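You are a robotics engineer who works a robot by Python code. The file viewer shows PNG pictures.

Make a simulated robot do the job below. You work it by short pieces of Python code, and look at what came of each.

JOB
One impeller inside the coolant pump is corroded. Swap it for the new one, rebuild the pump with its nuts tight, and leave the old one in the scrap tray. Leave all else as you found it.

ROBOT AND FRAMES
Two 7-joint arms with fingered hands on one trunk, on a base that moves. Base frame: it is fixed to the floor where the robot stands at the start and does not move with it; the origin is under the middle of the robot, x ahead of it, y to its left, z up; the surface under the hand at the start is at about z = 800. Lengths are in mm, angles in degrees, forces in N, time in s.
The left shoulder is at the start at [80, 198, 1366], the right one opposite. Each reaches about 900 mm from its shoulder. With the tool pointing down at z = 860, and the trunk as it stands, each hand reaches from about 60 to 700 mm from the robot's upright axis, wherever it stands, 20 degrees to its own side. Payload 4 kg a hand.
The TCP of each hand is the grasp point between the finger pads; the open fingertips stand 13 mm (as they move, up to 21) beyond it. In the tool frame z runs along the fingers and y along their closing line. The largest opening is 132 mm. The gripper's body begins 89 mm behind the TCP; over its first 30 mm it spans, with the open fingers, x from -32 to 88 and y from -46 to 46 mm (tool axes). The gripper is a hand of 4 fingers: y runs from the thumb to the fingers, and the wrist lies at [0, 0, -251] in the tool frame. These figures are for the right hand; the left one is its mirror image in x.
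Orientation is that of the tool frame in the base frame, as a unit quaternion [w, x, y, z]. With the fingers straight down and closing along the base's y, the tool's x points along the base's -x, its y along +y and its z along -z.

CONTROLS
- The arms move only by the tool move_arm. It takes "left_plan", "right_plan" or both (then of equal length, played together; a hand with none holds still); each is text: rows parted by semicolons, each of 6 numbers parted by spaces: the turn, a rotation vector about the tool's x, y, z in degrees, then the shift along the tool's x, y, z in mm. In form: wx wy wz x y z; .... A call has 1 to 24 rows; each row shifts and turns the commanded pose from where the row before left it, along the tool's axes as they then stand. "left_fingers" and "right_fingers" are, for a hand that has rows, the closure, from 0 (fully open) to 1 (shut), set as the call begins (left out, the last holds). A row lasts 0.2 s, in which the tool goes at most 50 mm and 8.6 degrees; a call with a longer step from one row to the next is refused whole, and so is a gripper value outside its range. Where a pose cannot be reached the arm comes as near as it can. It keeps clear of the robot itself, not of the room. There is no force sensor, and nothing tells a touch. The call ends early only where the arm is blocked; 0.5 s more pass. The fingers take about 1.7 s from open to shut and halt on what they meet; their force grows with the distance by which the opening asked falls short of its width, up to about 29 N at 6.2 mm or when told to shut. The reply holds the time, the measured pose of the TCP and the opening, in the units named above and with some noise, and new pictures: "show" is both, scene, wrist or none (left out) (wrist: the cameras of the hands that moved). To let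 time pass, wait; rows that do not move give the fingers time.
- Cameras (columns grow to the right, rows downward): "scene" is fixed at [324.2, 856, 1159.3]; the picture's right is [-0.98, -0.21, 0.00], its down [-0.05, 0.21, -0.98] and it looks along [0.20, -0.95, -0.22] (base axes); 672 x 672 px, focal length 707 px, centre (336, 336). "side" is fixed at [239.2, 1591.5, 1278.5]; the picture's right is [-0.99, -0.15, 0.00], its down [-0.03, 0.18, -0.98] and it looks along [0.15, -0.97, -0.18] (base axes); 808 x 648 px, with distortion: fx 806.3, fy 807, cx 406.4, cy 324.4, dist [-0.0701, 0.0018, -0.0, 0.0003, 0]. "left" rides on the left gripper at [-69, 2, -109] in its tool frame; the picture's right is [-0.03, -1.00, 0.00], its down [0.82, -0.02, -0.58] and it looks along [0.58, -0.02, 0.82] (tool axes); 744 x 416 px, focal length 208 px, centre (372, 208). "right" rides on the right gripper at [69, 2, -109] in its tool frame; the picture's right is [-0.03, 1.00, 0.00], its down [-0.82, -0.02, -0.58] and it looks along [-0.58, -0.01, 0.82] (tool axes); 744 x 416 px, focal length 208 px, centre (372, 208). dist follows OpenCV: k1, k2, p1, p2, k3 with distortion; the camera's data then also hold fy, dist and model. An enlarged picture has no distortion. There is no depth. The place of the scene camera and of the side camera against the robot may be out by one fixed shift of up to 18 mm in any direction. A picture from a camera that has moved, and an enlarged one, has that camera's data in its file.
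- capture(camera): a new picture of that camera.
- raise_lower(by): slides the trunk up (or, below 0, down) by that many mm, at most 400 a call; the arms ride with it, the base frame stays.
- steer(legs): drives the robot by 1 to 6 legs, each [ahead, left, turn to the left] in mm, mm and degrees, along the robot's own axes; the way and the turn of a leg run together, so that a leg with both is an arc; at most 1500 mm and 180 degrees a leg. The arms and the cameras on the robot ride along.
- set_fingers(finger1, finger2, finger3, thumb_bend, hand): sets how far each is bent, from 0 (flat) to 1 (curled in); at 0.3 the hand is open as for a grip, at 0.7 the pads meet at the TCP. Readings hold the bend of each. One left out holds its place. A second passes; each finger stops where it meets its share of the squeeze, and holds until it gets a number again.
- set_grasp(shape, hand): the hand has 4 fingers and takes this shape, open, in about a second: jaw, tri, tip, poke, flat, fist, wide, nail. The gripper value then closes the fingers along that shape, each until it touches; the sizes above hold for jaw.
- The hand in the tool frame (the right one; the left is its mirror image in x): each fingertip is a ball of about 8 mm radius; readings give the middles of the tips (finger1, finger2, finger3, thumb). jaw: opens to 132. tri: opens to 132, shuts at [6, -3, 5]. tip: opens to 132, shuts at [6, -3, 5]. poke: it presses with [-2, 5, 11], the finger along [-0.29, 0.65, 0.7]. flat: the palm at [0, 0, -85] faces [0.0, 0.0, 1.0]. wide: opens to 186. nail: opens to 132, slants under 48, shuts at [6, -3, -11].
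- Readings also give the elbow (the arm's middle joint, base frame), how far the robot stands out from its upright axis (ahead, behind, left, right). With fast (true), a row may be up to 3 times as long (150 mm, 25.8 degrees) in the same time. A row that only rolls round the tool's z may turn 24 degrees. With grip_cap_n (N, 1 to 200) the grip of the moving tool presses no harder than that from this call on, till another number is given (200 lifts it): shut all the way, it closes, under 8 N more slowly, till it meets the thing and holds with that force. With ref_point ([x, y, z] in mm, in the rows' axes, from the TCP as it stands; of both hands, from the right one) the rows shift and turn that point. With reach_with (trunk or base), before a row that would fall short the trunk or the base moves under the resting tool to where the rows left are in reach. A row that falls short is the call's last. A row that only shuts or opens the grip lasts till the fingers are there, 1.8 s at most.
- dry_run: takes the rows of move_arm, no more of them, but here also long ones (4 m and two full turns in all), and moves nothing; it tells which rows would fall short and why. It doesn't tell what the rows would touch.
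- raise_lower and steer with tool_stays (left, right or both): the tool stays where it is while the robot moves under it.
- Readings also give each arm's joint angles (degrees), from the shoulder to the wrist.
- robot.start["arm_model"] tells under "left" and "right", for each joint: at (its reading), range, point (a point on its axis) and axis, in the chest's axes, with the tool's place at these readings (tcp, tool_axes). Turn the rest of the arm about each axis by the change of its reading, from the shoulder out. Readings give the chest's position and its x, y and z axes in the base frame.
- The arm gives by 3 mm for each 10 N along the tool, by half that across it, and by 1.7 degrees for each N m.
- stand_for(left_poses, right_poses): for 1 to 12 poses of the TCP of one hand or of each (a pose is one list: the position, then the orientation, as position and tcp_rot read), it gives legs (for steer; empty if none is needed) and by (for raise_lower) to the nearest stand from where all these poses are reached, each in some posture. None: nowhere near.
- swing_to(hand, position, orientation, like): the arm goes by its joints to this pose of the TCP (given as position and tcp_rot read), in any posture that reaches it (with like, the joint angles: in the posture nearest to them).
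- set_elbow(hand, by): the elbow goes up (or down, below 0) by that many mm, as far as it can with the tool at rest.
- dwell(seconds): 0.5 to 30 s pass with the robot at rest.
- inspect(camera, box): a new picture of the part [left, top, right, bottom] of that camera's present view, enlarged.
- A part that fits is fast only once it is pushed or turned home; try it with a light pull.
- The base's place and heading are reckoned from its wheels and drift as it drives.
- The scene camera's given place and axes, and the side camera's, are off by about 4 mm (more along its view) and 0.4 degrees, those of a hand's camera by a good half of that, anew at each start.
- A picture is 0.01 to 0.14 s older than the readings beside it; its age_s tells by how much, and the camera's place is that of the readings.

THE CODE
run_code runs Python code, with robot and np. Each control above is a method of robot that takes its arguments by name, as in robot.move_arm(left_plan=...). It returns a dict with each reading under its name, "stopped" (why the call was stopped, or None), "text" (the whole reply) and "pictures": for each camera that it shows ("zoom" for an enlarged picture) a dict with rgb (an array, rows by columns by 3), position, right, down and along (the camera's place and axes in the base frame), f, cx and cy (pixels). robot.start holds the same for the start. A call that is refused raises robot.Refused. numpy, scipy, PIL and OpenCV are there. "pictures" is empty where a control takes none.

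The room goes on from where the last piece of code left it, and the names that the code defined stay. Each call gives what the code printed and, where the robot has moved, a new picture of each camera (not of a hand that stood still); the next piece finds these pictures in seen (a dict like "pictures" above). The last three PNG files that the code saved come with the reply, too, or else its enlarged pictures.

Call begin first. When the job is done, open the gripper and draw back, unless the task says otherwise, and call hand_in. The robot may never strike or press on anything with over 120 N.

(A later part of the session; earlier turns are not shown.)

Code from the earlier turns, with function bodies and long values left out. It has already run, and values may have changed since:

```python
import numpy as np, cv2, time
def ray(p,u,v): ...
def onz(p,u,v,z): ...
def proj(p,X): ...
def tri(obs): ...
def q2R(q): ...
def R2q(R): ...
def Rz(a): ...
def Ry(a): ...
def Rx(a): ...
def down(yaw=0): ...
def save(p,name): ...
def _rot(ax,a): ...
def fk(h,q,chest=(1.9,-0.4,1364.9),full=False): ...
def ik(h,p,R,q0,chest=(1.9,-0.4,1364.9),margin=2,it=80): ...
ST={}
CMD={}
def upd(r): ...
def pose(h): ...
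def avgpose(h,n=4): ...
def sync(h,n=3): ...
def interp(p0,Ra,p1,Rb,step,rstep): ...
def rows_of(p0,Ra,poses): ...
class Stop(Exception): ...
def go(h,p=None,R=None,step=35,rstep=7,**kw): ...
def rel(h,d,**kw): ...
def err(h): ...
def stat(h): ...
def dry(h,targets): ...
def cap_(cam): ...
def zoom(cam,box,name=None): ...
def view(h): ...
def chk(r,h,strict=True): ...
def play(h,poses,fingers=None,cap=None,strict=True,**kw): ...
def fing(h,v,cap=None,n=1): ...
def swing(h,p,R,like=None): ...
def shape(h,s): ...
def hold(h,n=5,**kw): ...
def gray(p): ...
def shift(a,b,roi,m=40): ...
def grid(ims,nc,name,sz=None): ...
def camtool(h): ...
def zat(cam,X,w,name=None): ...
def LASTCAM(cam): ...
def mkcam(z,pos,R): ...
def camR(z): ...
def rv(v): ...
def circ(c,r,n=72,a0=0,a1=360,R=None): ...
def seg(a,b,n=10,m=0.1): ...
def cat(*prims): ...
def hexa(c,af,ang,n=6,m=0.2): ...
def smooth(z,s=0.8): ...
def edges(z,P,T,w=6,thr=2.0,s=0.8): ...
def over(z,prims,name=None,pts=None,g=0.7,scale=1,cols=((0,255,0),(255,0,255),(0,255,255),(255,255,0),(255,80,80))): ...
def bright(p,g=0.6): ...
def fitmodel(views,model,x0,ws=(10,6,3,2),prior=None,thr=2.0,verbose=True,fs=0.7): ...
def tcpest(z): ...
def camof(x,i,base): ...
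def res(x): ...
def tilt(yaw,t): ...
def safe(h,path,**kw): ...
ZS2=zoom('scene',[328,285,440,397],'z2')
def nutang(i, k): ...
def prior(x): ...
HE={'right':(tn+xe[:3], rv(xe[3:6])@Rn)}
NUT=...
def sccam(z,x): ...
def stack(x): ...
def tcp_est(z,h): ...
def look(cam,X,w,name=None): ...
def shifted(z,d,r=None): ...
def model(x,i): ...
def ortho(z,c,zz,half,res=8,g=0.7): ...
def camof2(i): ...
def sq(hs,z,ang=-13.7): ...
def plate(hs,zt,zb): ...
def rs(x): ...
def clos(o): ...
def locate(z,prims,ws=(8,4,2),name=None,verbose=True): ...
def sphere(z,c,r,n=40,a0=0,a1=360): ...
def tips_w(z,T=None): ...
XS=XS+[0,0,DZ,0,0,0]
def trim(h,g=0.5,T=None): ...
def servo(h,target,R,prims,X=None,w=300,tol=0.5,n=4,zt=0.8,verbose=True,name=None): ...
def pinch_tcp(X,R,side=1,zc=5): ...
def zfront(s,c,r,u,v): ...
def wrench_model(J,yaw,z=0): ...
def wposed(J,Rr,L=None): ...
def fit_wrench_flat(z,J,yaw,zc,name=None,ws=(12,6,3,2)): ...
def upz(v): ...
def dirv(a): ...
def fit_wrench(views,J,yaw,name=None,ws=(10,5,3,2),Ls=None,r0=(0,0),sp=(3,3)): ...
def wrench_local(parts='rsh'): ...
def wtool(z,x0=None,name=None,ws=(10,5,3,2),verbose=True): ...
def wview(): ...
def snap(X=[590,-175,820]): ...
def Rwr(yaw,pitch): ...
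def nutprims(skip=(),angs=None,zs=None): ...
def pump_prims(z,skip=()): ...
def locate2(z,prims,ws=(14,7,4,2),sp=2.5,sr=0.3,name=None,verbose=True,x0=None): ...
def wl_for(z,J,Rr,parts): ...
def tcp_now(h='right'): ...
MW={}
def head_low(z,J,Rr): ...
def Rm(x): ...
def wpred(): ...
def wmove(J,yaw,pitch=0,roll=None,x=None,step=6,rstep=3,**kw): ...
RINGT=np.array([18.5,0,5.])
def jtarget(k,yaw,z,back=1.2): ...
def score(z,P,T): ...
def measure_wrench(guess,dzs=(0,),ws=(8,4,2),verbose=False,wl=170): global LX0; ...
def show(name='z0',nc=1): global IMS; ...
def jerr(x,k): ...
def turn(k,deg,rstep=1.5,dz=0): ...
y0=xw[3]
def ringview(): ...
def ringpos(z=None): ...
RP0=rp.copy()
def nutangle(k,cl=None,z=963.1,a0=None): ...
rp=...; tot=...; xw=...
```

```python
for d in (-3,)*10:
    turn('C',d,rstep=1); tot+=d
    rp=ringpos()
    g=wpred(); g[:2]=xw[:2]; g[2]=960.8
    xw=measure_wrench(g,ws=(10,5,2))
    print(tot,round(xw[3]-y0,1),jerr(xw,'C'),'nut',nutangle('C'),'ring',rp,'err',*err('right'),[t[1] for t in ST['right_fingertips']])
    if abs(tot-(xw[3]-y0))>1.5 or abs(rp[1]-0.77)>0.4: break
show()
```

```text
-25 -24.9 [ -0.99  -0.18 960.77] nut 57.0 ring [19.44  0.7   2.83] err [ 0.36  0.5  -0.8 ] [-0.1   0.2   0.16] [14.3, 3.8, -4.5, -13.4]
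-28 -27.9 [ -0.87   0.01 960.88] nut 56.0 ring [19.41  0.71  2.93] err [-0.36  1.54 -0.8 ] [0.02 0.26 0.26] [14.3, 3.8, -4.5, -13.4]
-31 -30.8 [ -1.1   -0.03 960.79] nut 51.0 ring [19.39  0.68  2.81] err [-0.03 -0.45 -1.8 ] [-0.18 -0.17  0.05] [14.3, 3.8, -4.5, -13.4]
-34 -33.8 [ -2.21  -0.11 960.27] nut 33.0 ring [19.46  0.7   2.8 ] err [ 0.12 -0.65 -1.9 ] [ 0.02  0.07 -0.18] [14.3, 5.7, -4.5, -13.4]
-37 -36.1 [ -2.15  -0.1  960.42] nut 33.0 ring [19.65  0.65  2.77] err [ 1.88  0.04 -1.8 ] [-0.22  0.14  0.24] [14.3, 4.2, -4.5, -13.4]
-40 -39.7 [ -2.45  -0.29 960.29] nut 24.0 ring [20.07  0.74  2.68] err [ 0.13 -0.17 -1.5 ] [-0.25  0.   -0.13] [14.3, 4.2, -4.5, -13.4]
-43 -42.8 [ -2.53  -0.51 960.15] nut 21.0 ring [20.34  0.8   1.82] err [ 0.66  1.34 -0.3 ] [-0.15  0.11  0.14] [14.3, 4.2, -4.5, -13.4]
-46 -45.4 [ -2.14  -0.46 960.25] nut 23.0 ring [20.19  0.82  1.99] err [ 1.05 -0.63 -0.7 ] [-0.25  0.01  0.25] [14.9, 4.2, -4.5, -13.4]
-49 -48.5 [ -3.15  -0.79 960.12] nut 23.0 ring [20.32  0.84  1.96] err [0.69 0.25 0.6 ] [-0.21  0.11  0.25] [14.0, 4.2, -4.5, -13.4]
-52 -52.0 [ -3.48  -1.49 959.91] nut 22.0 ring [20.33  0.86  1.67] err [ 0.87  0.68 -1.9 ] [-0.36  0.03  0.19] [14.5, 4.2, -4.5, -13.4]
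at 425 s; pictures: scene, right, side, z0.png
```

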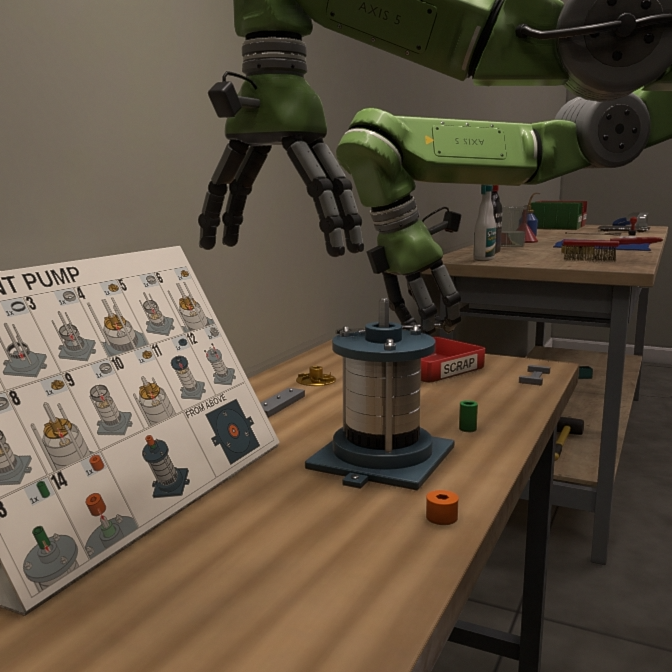

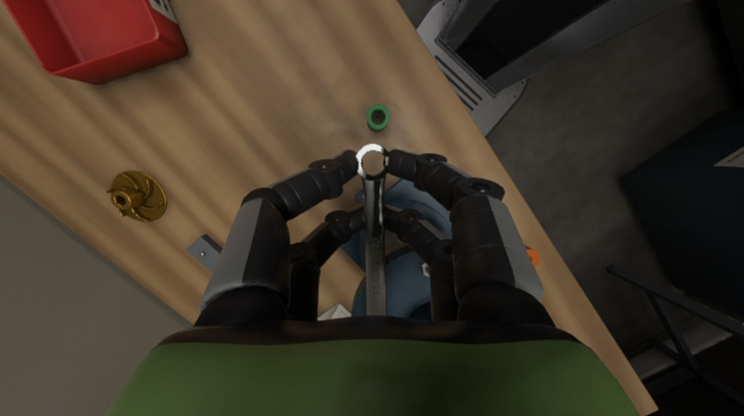

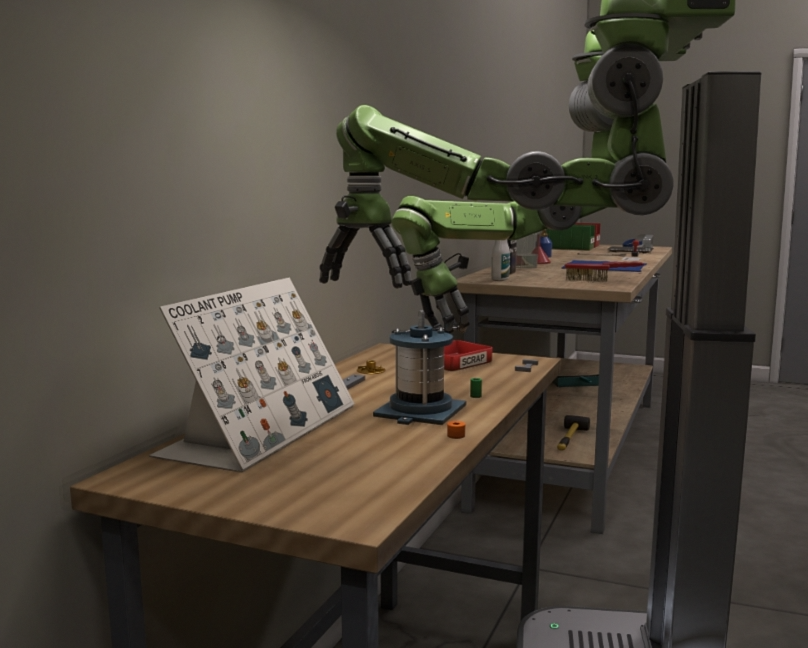

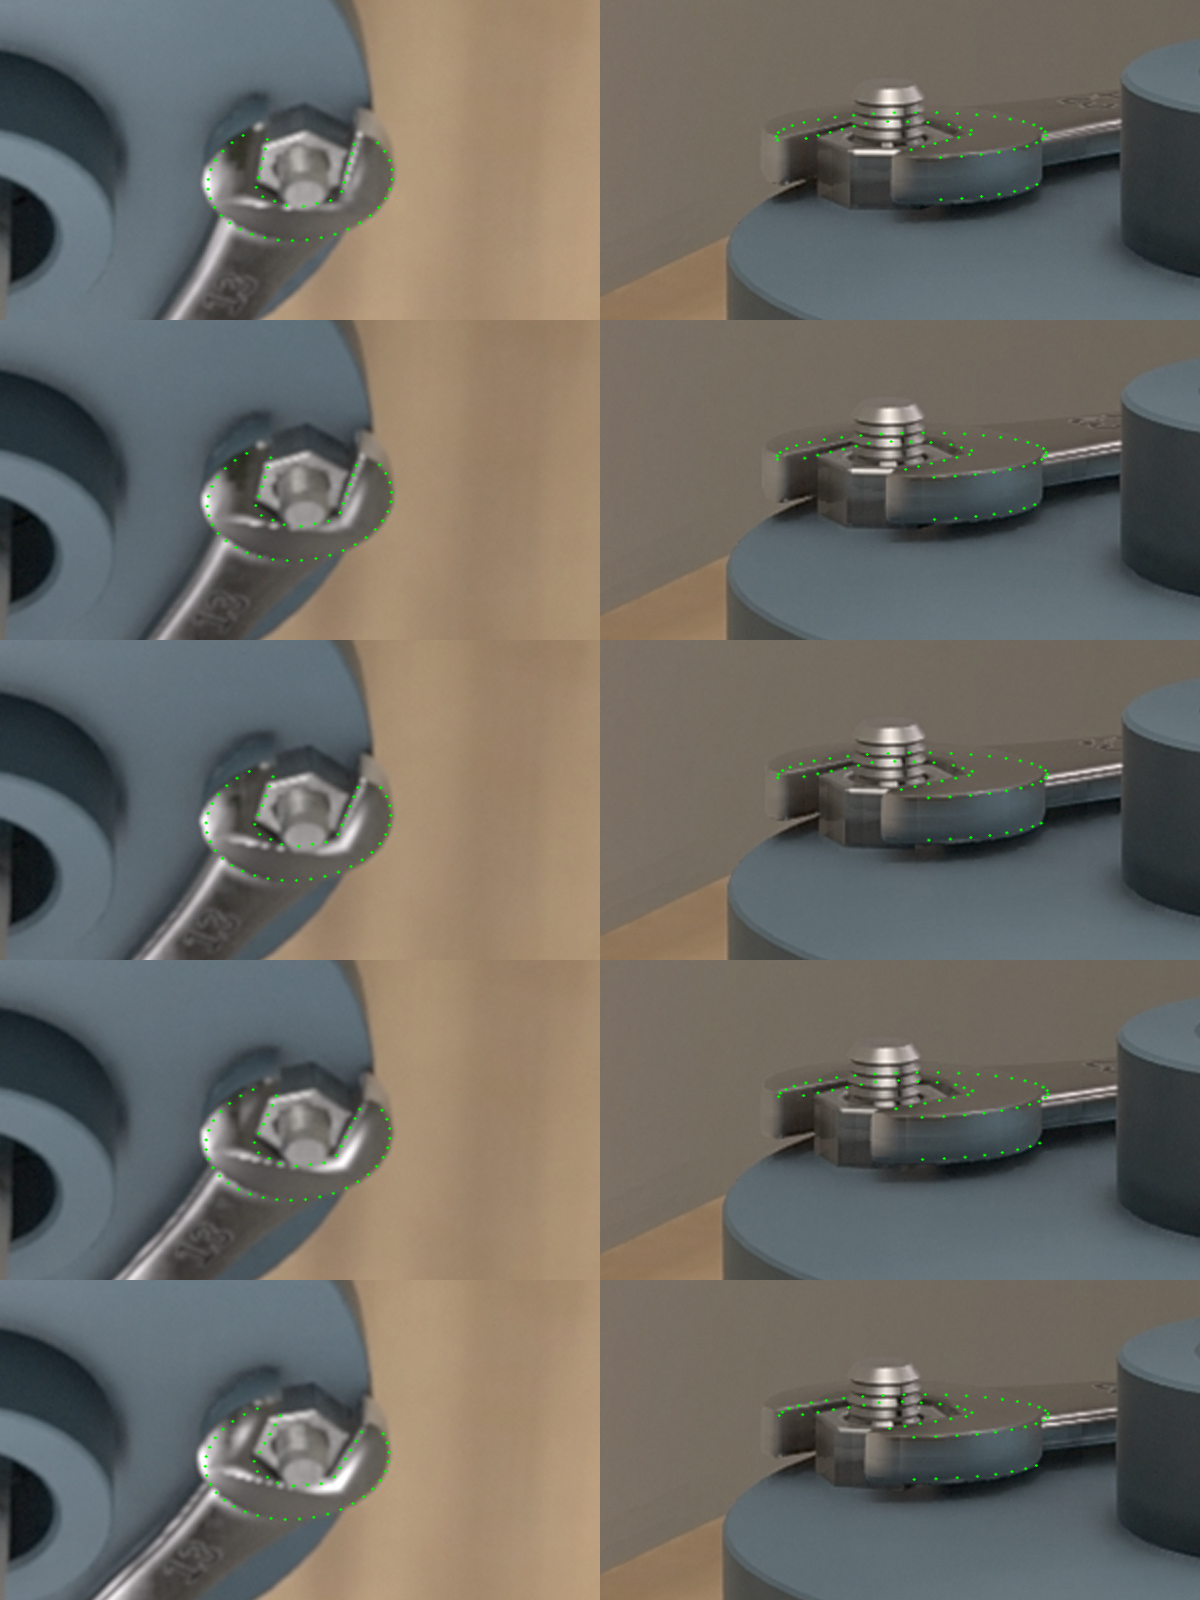

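```python
rel('right',np.r_[0.8*dirv(xw[3]+15),0.3],step=1)
for d in (22,22,22,23,23):
    turn('C',d,rstep=2.5); tot+=d
    g=wpred(); g[:2]=NUT['C']-1.0*dirv(g[3]+15); g[2]=961; g[5]=0
    xw=measure_wrench(g,ws=(10,5,2))
    print(tot,round(xw[3]-y0,1),jerr(xw,'C'),'nut',nutangle('C'),'err',*err('right'))
turn('C',-3,rstep=1.5); rel('right',[0,0,8],step=1.5); rel('right',[0,0,12],step=4)
xw=measure_wrench(wpred(),dzs=(0,-3,3)); print(xw, ringpos(), nutangle('C'))
show()
```

```text
-30 -30.6 [ -3.63  -0.73 959.75] nut 35.0 err [-0.94 -0.23 -1.6 ] [-0.24  0.01 -0.03]
-8 -8.0 [ -2.73  -0.18 959.89] nut 14.0 err [ 1.22 -0.43 -3.7 ] [-0.26  0.07 -0.02]
14 16.6 [  0.57  -0.03 960.47] nut 21.0 err [ 1.56 -0.72 -1.9 ] [-0.26  0.35 -0.31]
37 37.4 [ -2.33   0.29 960.8 ] nut 29.0 err [ 1.85 -0.99 -3.  ] [-0.29 -0.13  0.22]
60 60.8 [ -1.77   1.44 960.28] nut 9.0 err [ 1.53 -0.39 -3.1 ] [-0.26  0.1  -0.02]
[493.46   3.41 976.53 148.94  -0.34  -0.12] [19.97  0.99  2.73] 2.0
at 440 s; pictures: scene, right, side, z0.png
```

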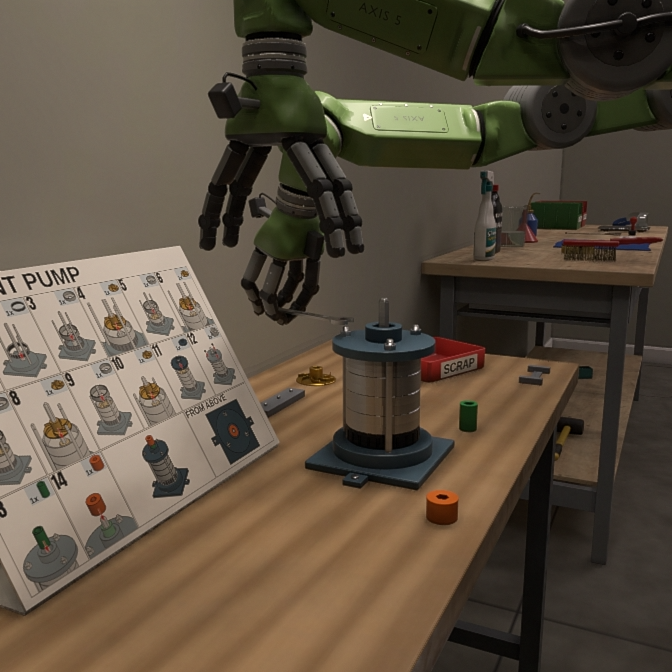

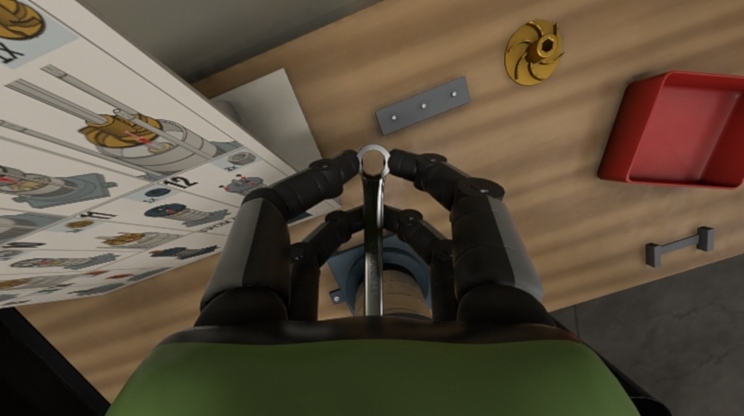

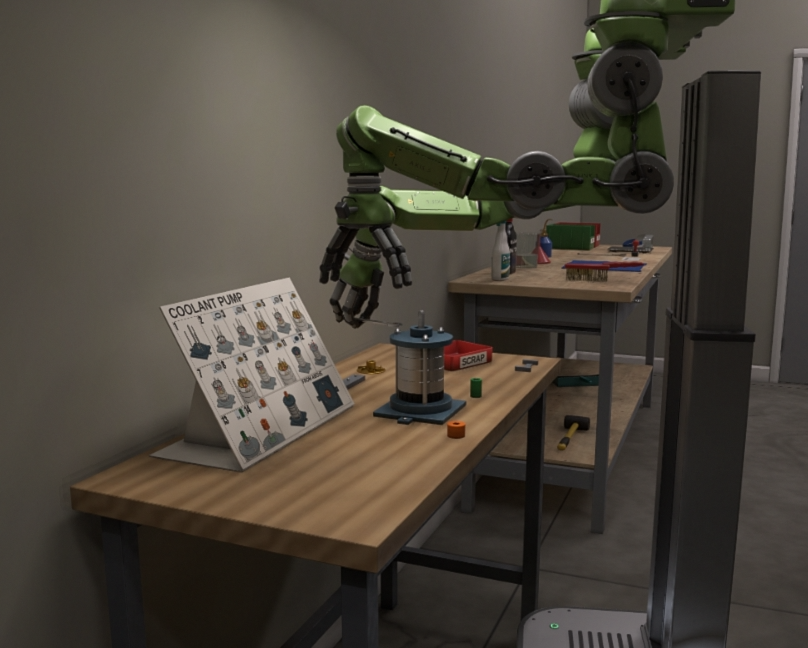

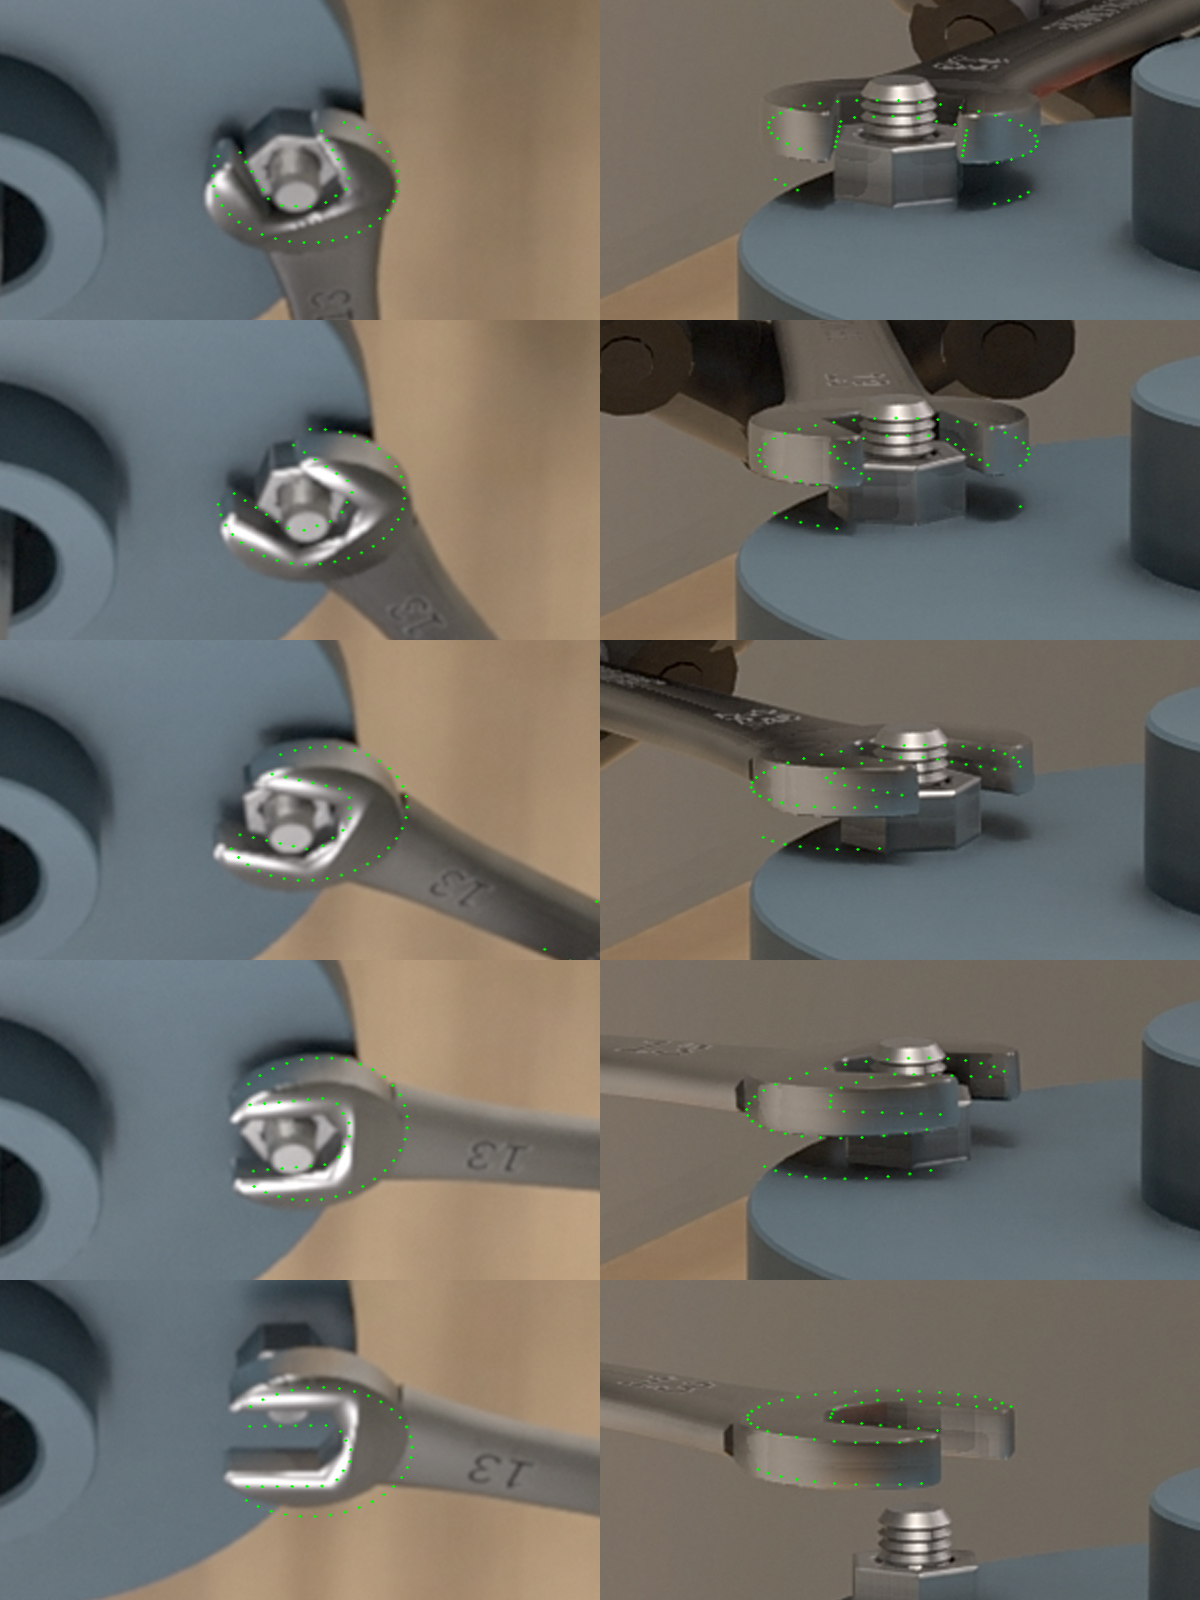

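```python
stat('right')
CMD['right']=(CMD['right'][0]+[1.0,-0.4,-2.3],rv([-0.24,0.08,0])@CMD['right'][1])
MW['cmd']=(CMD['right'][0].copy(),CMD['right'][1].copy())
wmove(np.r_[NUT['C']+[5,-25],985],91.5,0,0,step=15,rstep=5)
wmove(np.r_[NUT['B']+[0,-22],985],31.5,0,0,step=15,rstep=5); stat('right')
xw=measure_wrench(wpred(),dzs=(0,-3,3),ws=(14,8,4,2)); print(xw,MW['score']); print([nutangle(k) for k in 'ABC'])
Z5=zoom('scene',[328,285,440,397])
def crop(z,X,w=60,h=50,sc=4):
    u_,v_=proj(z,X); a=z['rgb']; u_=int(np.clip(round(u_),w,a.shape[1]-w)); v_=int(np.clip(round(v_),h,a.shape[0]-h))
    return bright(cv2.resize(a[v_-h:v_+h,u_-w:u_+w],None,fx=sc,fy=sc,interpolation=cv2.INTER_CUBIC),0.7)
grid([crop(sccam(Z,XS),[*NUT[k],962]) for Z in(ZS2,Z5) for k in 'CAB'],3,'z1')
show()
```

```text
right pos [605.8 -63.1 973.9] err [ 1.62  2.08 -2.1 ] [-0.24  0.16  0.18] open 9.7 q [-22.3, 4.5, 64.0, 23.3, 132.8, 97.7, -64.2] chest 1433.6 t 439.8
right pos [ 292.4 -110.9  983. ] err [-0.55  1.15  0.04] [-0.07 -0.15 -0.12] open 9.8 q [-23.3, -49.1, 89.5, 57.2, 104.7, 164.0, 8.5] chest 1429.4 t 446.3
[405.25 -44.33 985.89  31.61  -0.41   1.67] 19.75179840760078
[np.float64(16.0), np.float64(10.0), np.float64(17.0)]
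at 446 s; pictures: scene, right, side, z1.png, z0.png
```

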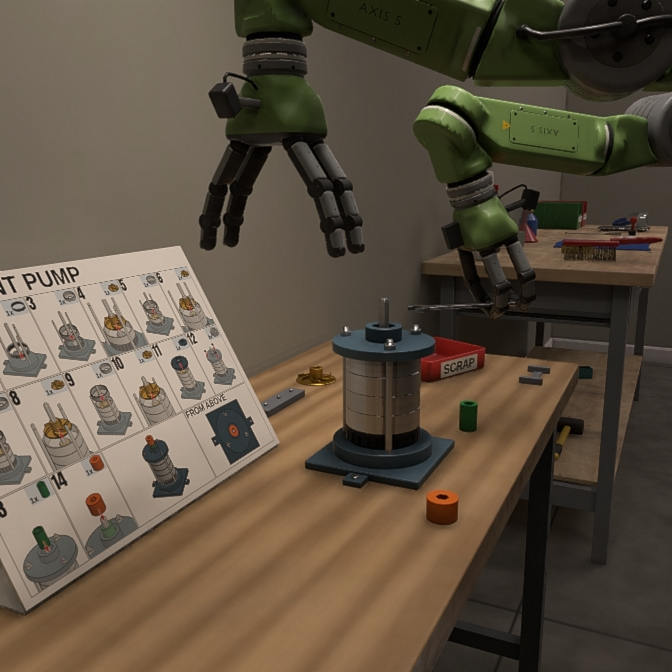

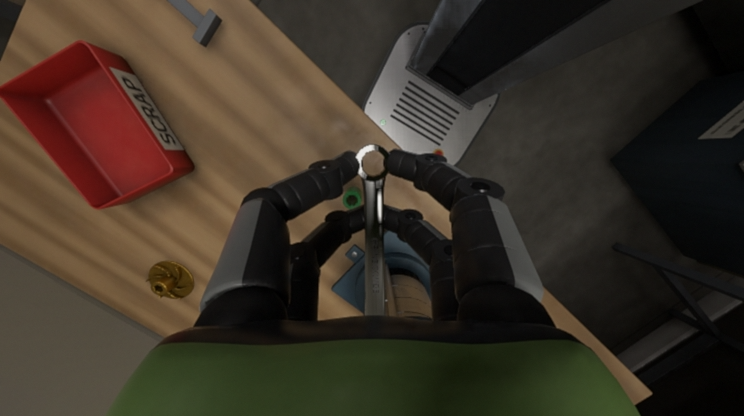

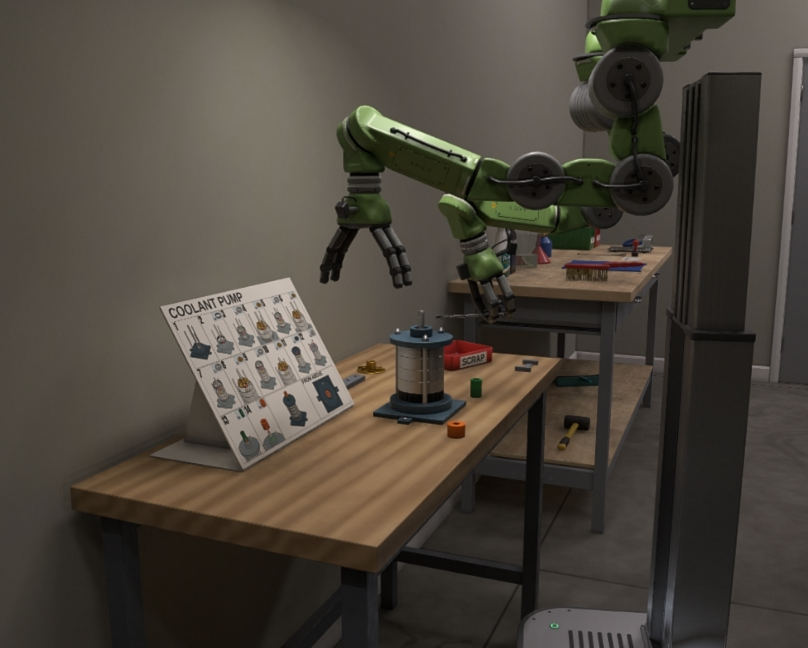

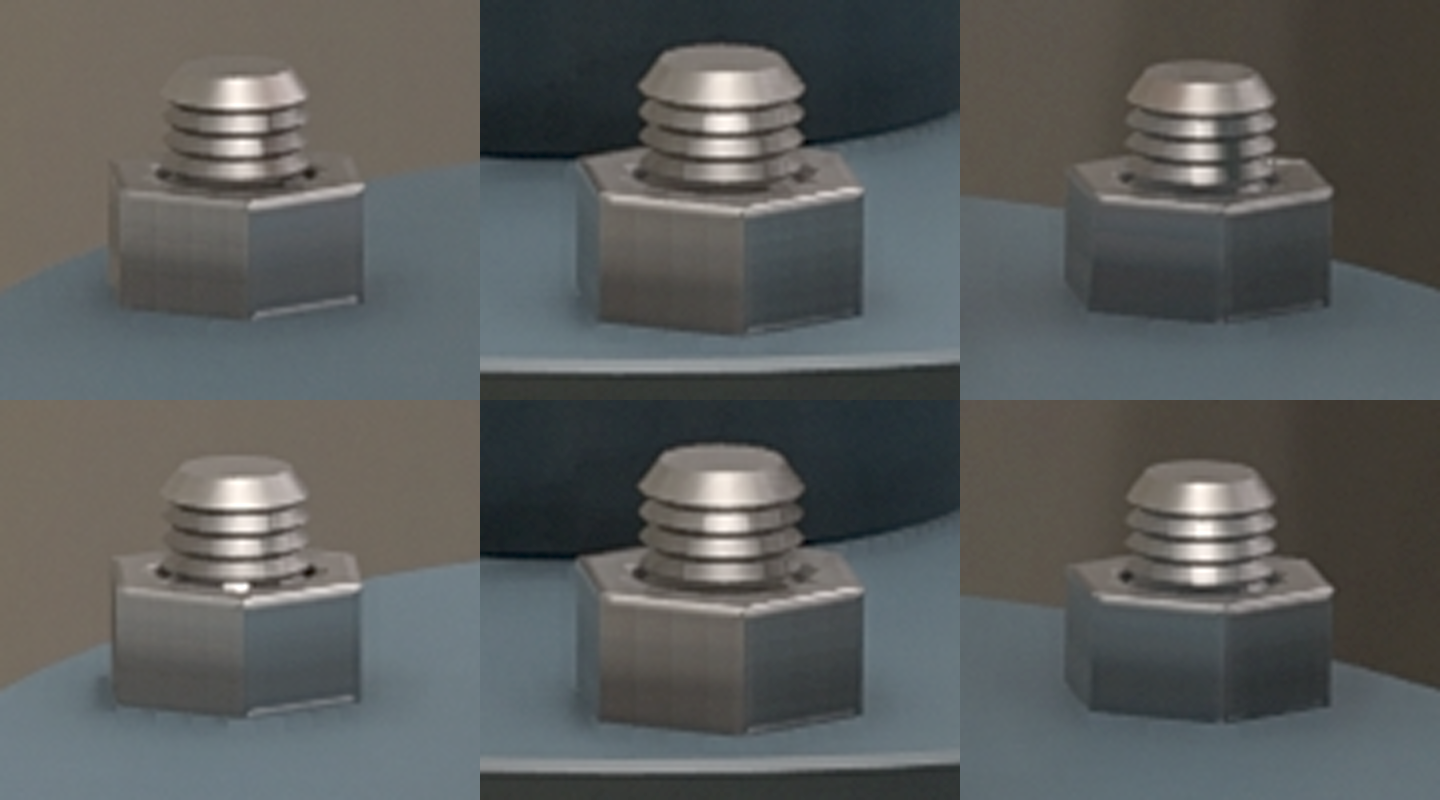

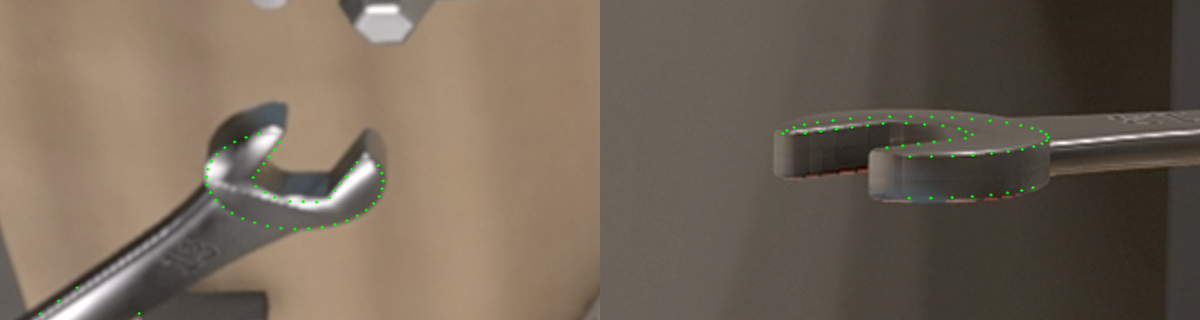

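```python
def mw(g=None,dzs=(0,),ws=(8,4,2)):
    g=wpred() if g is None else np.array(g,float); g[5]=0.5*g[5]
    return measure_wrench(g,dzs=dzs,ws=ws)
def engage(k,yaw,ztop=963.8,zs=961.0,pitch=0.6,back=1.2,verbose=True):
    Jt=jtarget(k,yaw,ztop+4.4,back)
    x=wpred()
    if np.linalg.norm(x[:2]-Jt[:2])>3 or abs(x[3]-yaw)>4:
        wmove(np.r_[Jt[:2],max(x[2],978)],yaw,pitch,step=10,rstep=4); x=mw(dzs=(0,-2.5,2.5),ws=(12,6,3,2))
    for i in range(4):
        wmove(Jt,yaw,pitch if i==0 else wpred()[4],step=3); x=mw(dzs=(0,-2,2) if i==0 else (0,)); e=jerr(x,k)
        if verbose: print(' above',e,x[3:])
        if abs(e[1])<0.3 and abs(e[0]+back)<0.8: break
    rel('right',[0,0,zs-x[2]-0.3],step=1)
    g=np.r_[jtarget(k,yaw,zs,back),yaw,pitch,0]
    x=mw(g,dzs=(0,2.5,ztop+2.4-zs)); e=jerr(x,k)
    if verbose: print(' down',e,x[3:])
    sg=-np.sign(e[1]); n=dirv(yaw+105); tot_=0
    for d in (1.0,0.8,0.8,-3.6,-0.8,-0.8,2.6):
        if e[2]<zs+2: break
        rel('right',np.r_[sg*d*n,0],step=0.5); tot_+=d
        x=mw(g,dzs=(0,2.5,ztop+2.4-zs)); e=jerr(x,k)
        if verbose: print(' nudge',tot_,e,x[3:])
    ok=e[2]<zs+2
    if ok and abs(tot_)>1.1: rel('right',np.r_[-sg*0.5*tot_*n,0],step=0.5)
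    return ok,x
ok,xw=engage('B',31.5); print(ok); stat('right'); show()
```

```text
above [ -2.37  -1.22 965.1 ] [30.81  2.04  3.81]
EXTRA right hand out of reach, approached as far as the arm can : row 2 (row 2: joint 3, 6 at its end (1 is at the shoulder); short by 4.0 mm and 0.0 degrees)
STOPPED right hand out of reach, approached as far as the arm can
Traceback (most recent call last):
  File "code73", line 27, in <module>
    ok,xw=engage('B',31.5); print(ok); stat('right'); show()
          ~~~~~~^^^^^^^^^^
  File "code73", line 11, in engage
    wmove(Jt,yaw,pitch if i==0 else wpred()[4],step=3); x=mw(dzs=(0,-2,2) if i==0 else (0,)); e=jerr(x,k)
    ~~~~~^^^^^^^^^^^^^^^^^^^^^^^^^^^^^^^^^^^^^^^^^^^^^
  File "code64", line 31, in wmove
    return go('right',np.array(J,float)+D@(p-x[:3]),D@R,step=step,rstep=rstep,**kw)
Stop: right hand out of reach, approached as far as the arm can
at 450 s; pictures: scene, right, side, 799_zoom.png, 801_zoom.png, 802_zoom.png
```

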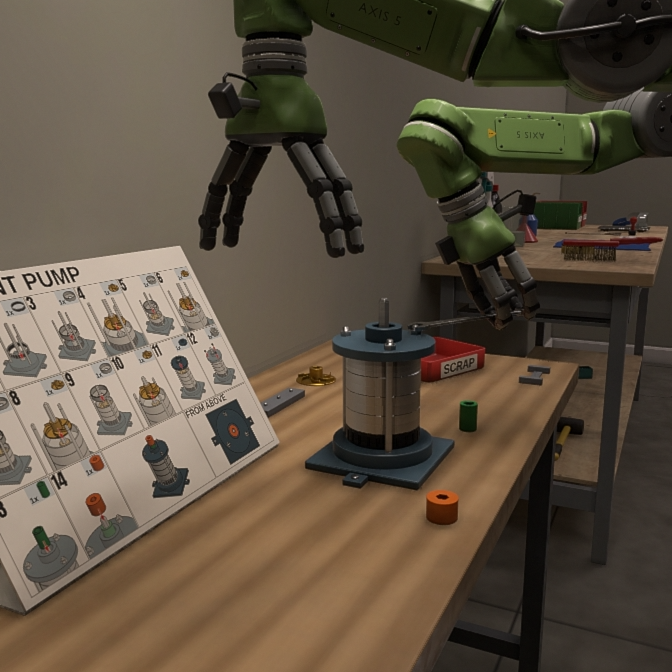

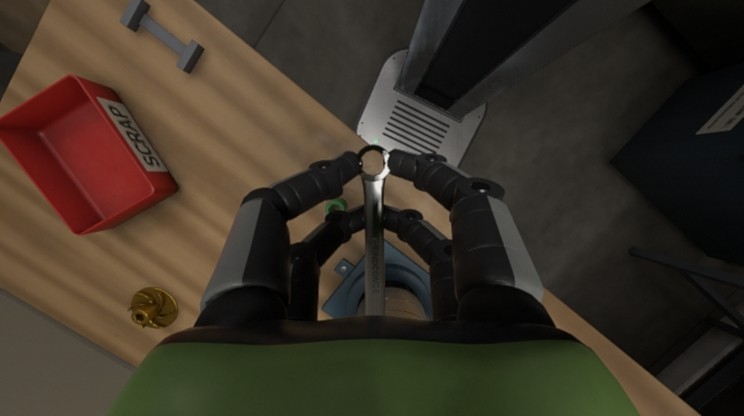

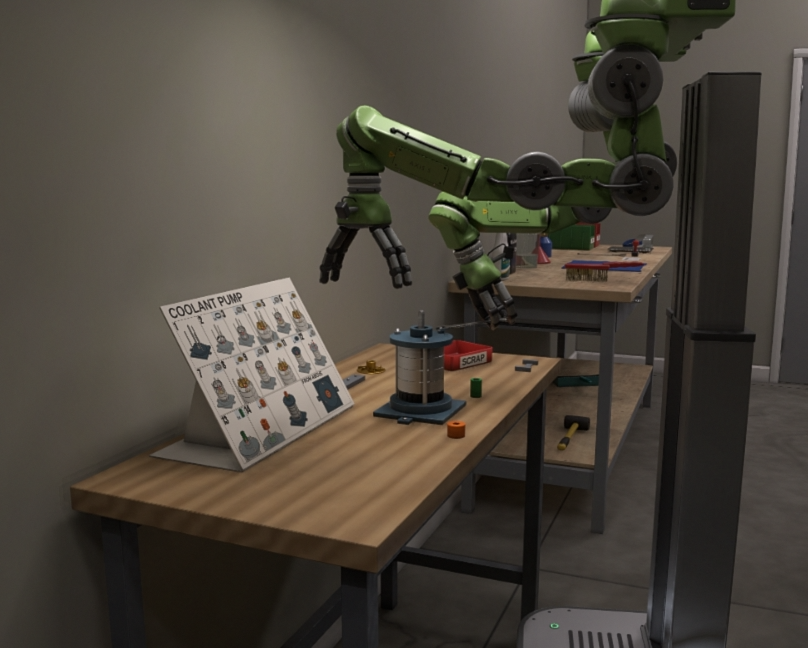

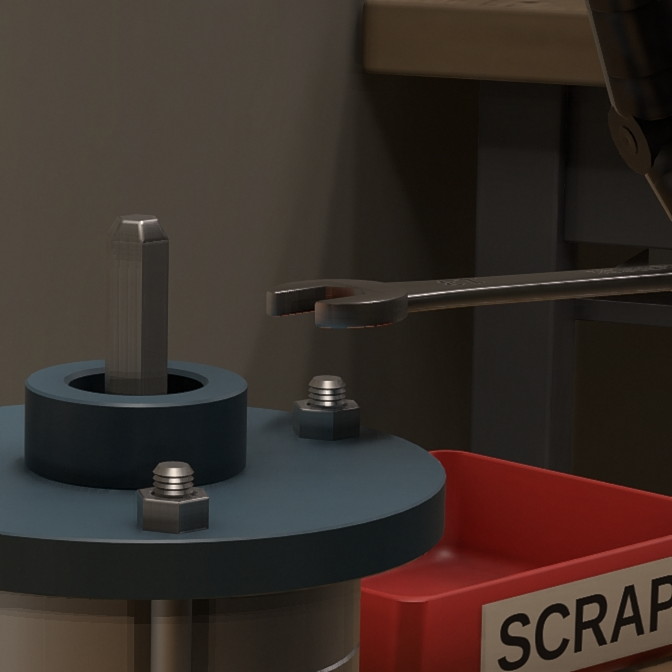

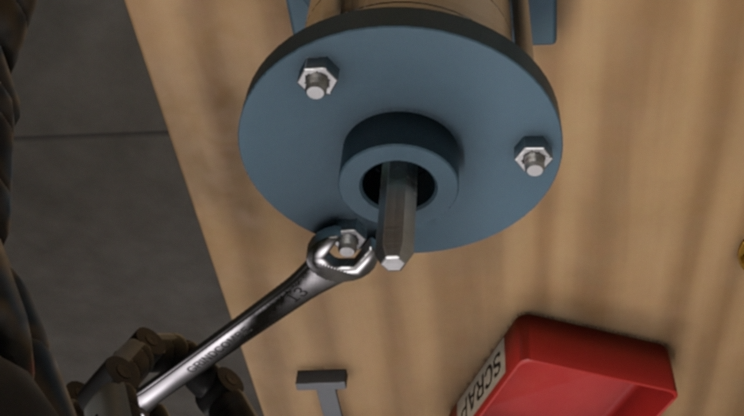

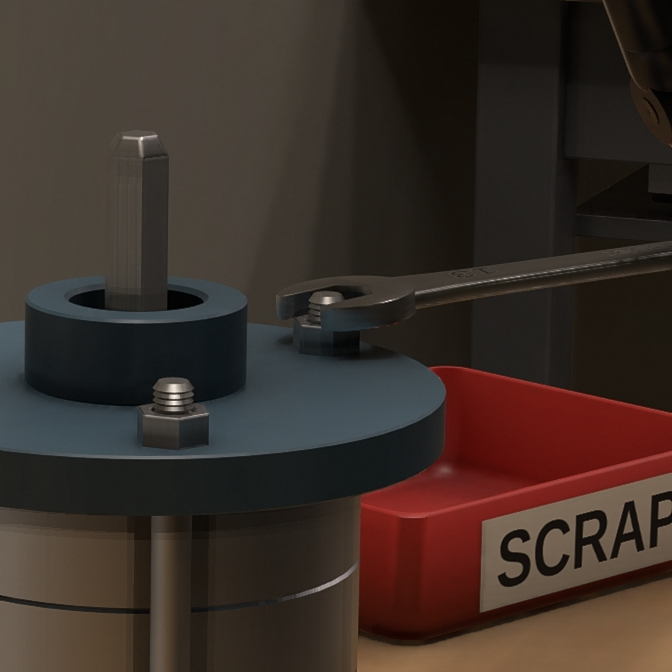

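```python
IMS=[]
stat('right'); print(np.degrees(np.arccos(-CMD['right'][1][2,2])))
p,R=CMD['right']; ring=p+R@RINGT; ax=np.r_[dirv(31.5+90),0]
D=rv(-6*ax); go('right',ring+D@(p-ring),D@R,rstep=1.5); stat('right')
x=MW['x'].copy(); p,R=CMD['right']
g=np.r_[x[:2],x[2]+17,x[3],x[4]-6,0]
xw=measure_wrench(g,dzs=(0,-3,3),ws=(14,8,4,2)); print(xw,MW['score'])
wmove(np.r_[NUT['B']+[0,-3],982],60,-3,0,step=10,rstep=4)
wmove(np.r_[NUT['B']+[0,-3],982],91.5,0,step=10,rstep=4); stat('right')
xw=mw(dzs=(0,-3,3),ws=(14,8,4,2)); print(xw,MW['score']); print(np.degrees(np.arccos(-CMD['right'][1][2,2]))); show()
```

```text
right pos [286.  -83.9 975.5] err [0. 0. 0.] [-0.  0.  0.] open 9.8 q [-27.1, -42.9, 93.2, 41.8, 106.4, 165.0, 15.9] chest 1429.4 t 449.5
26.34831102715791
right pos [286.7 -83.5 978.9] err [0.46 0.25 1.42] [ 0.05 -0.26  0.01] open 9.8 q [-26.9, -47.3, 87.9, 56.7, 110.1, 161.3, 19.2] chest 1429.4 t 450.8
[403.43 -26.43 981.23  27.18  -0.52   2.  ] 20.226793270761945
right pos [ 409.3 -156.6  980. ] err [ 2.66 -0.44  0.65] [ 0.22 -0.14  0.12] open 9.6 q [-21.8, -39.3, 86.6, 52.4, 109.8, 134.4, -33.3] chest 1418.4 t 455.3
[407.02 -25.93 982.43  90.98   0.67  -1.39] 20.325328198997724
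20.842654175791278
at 455 s; pictures: scene, right, side, z0.png
```

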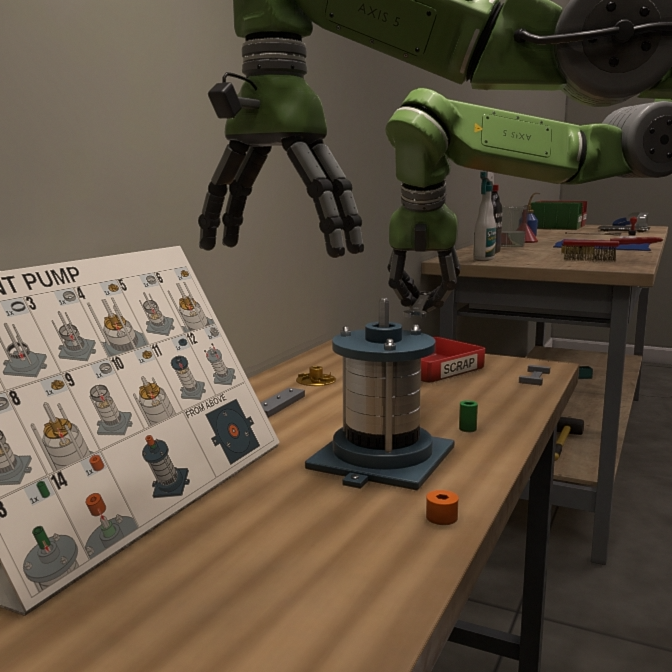

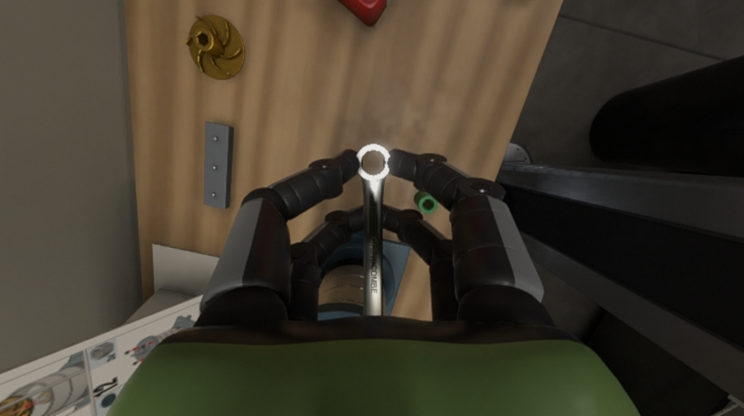

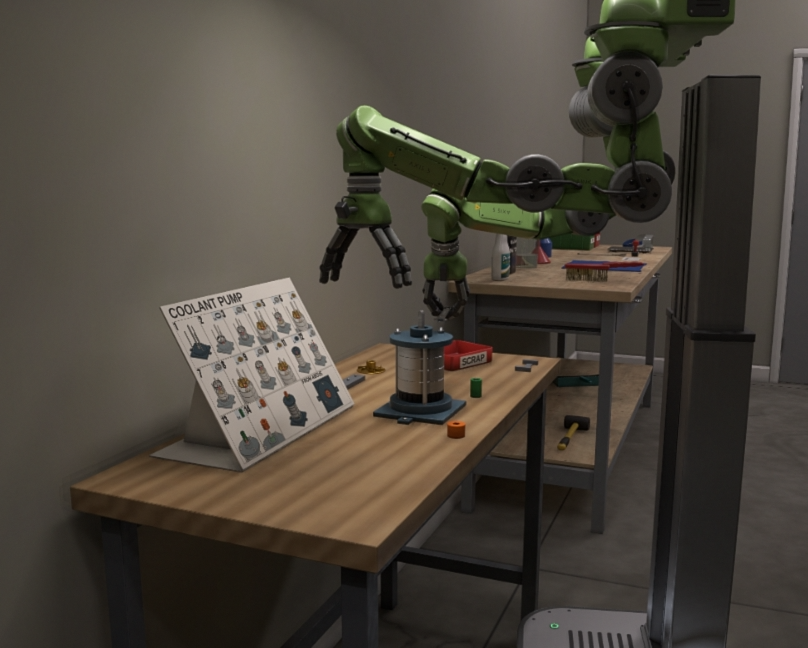

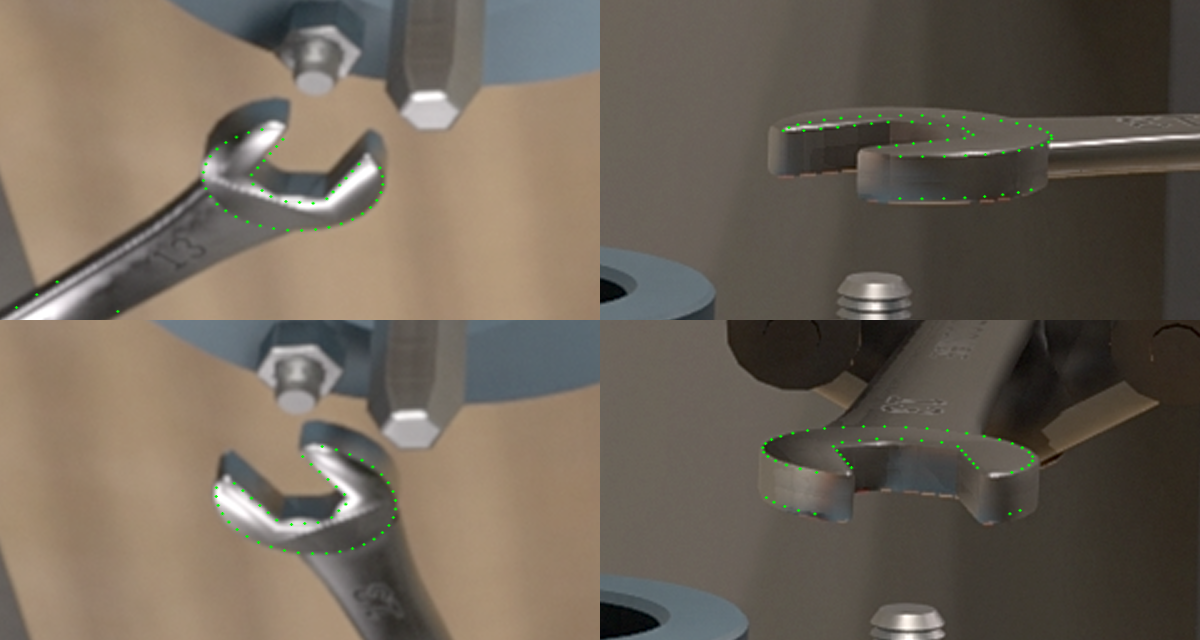

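```python
HP=21.3
def hyaw(R): return np.degrees(np.arctan2(R[1,1],R[0,1]))-90
def wmove(J,yaw,pitch=None,roll=None,x=None,step=6,rstep=3,hp=None,**kw):
    x=wpred() if x is None else x
    p,R=CMD['right']; Jh=R.T@(x[:3]-p)
    dy=np.clip((x[3]-hyaw(R)+180)%360-180,-1.5,1.5)
    Rn_=Rwr(yaw-dy,HP if hp is None else hp)
    return go('right',np.array(J,float)-Rn_@Jh,Rn_,step=step,rstep=rstep,**kw)
CMD['right']=(CMD['right'][0]+[1.3,-0.2,0.4],CMD['right'][1]); MW['cmd']=(CMD['right'][0].copy(),CMD['right'][1].copy())
ok,xw=engage('B',91.5); print(ok); stat('right'); show()
```

```text
above [ -1.05   0.69 969.09] [91.55  1.82 -1.4 ]
 above [ -1.94   0.44 968.04] [92.3   2.23 -1.24]
 above [ -1.58   0.23 967.32] [90.89  1.89 -1.56]
 down [ -0.42   2.12 965.68] [92.03  0.28  0.39]
 nudge 1.0 [ -0.64   1.98 965.7 ] [91.95  0.21  0.19]
 nudge 1.8 [ -0.11   1.79 965.74] [92.91  0.39  0.16]
 nudge 2.6 [ -0.12   1.78 965.77] [92.75  0.21  0.06]
 nudge -1.0 [ -3.34   2.41 964.83] [90.69 -1.12 -0.73]
 nudge -1.8 [ -2.82   2.11 965.04] [90.5  -1.17 -1.15]
 nudge -2.6 [ -1.55   1.49 965.35] [90.22 -0.79 -1.97]
 nudge 0.0 [ -1.74   1.69 965.27] [91.07 -1.18 -1.31]
False
right pos [ 407.6 -154.2  961.1] err [ 0.5  -0.79  1.88] [ 0.19 -0.18  0.14] open 9.5 q [-22.2, -37.2, 82.4, 52.4, 111.6, 132.0, -30.3] chest 1418.5 t 466.0
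at 466 s; pictures: scene, right, side, z0.png
```

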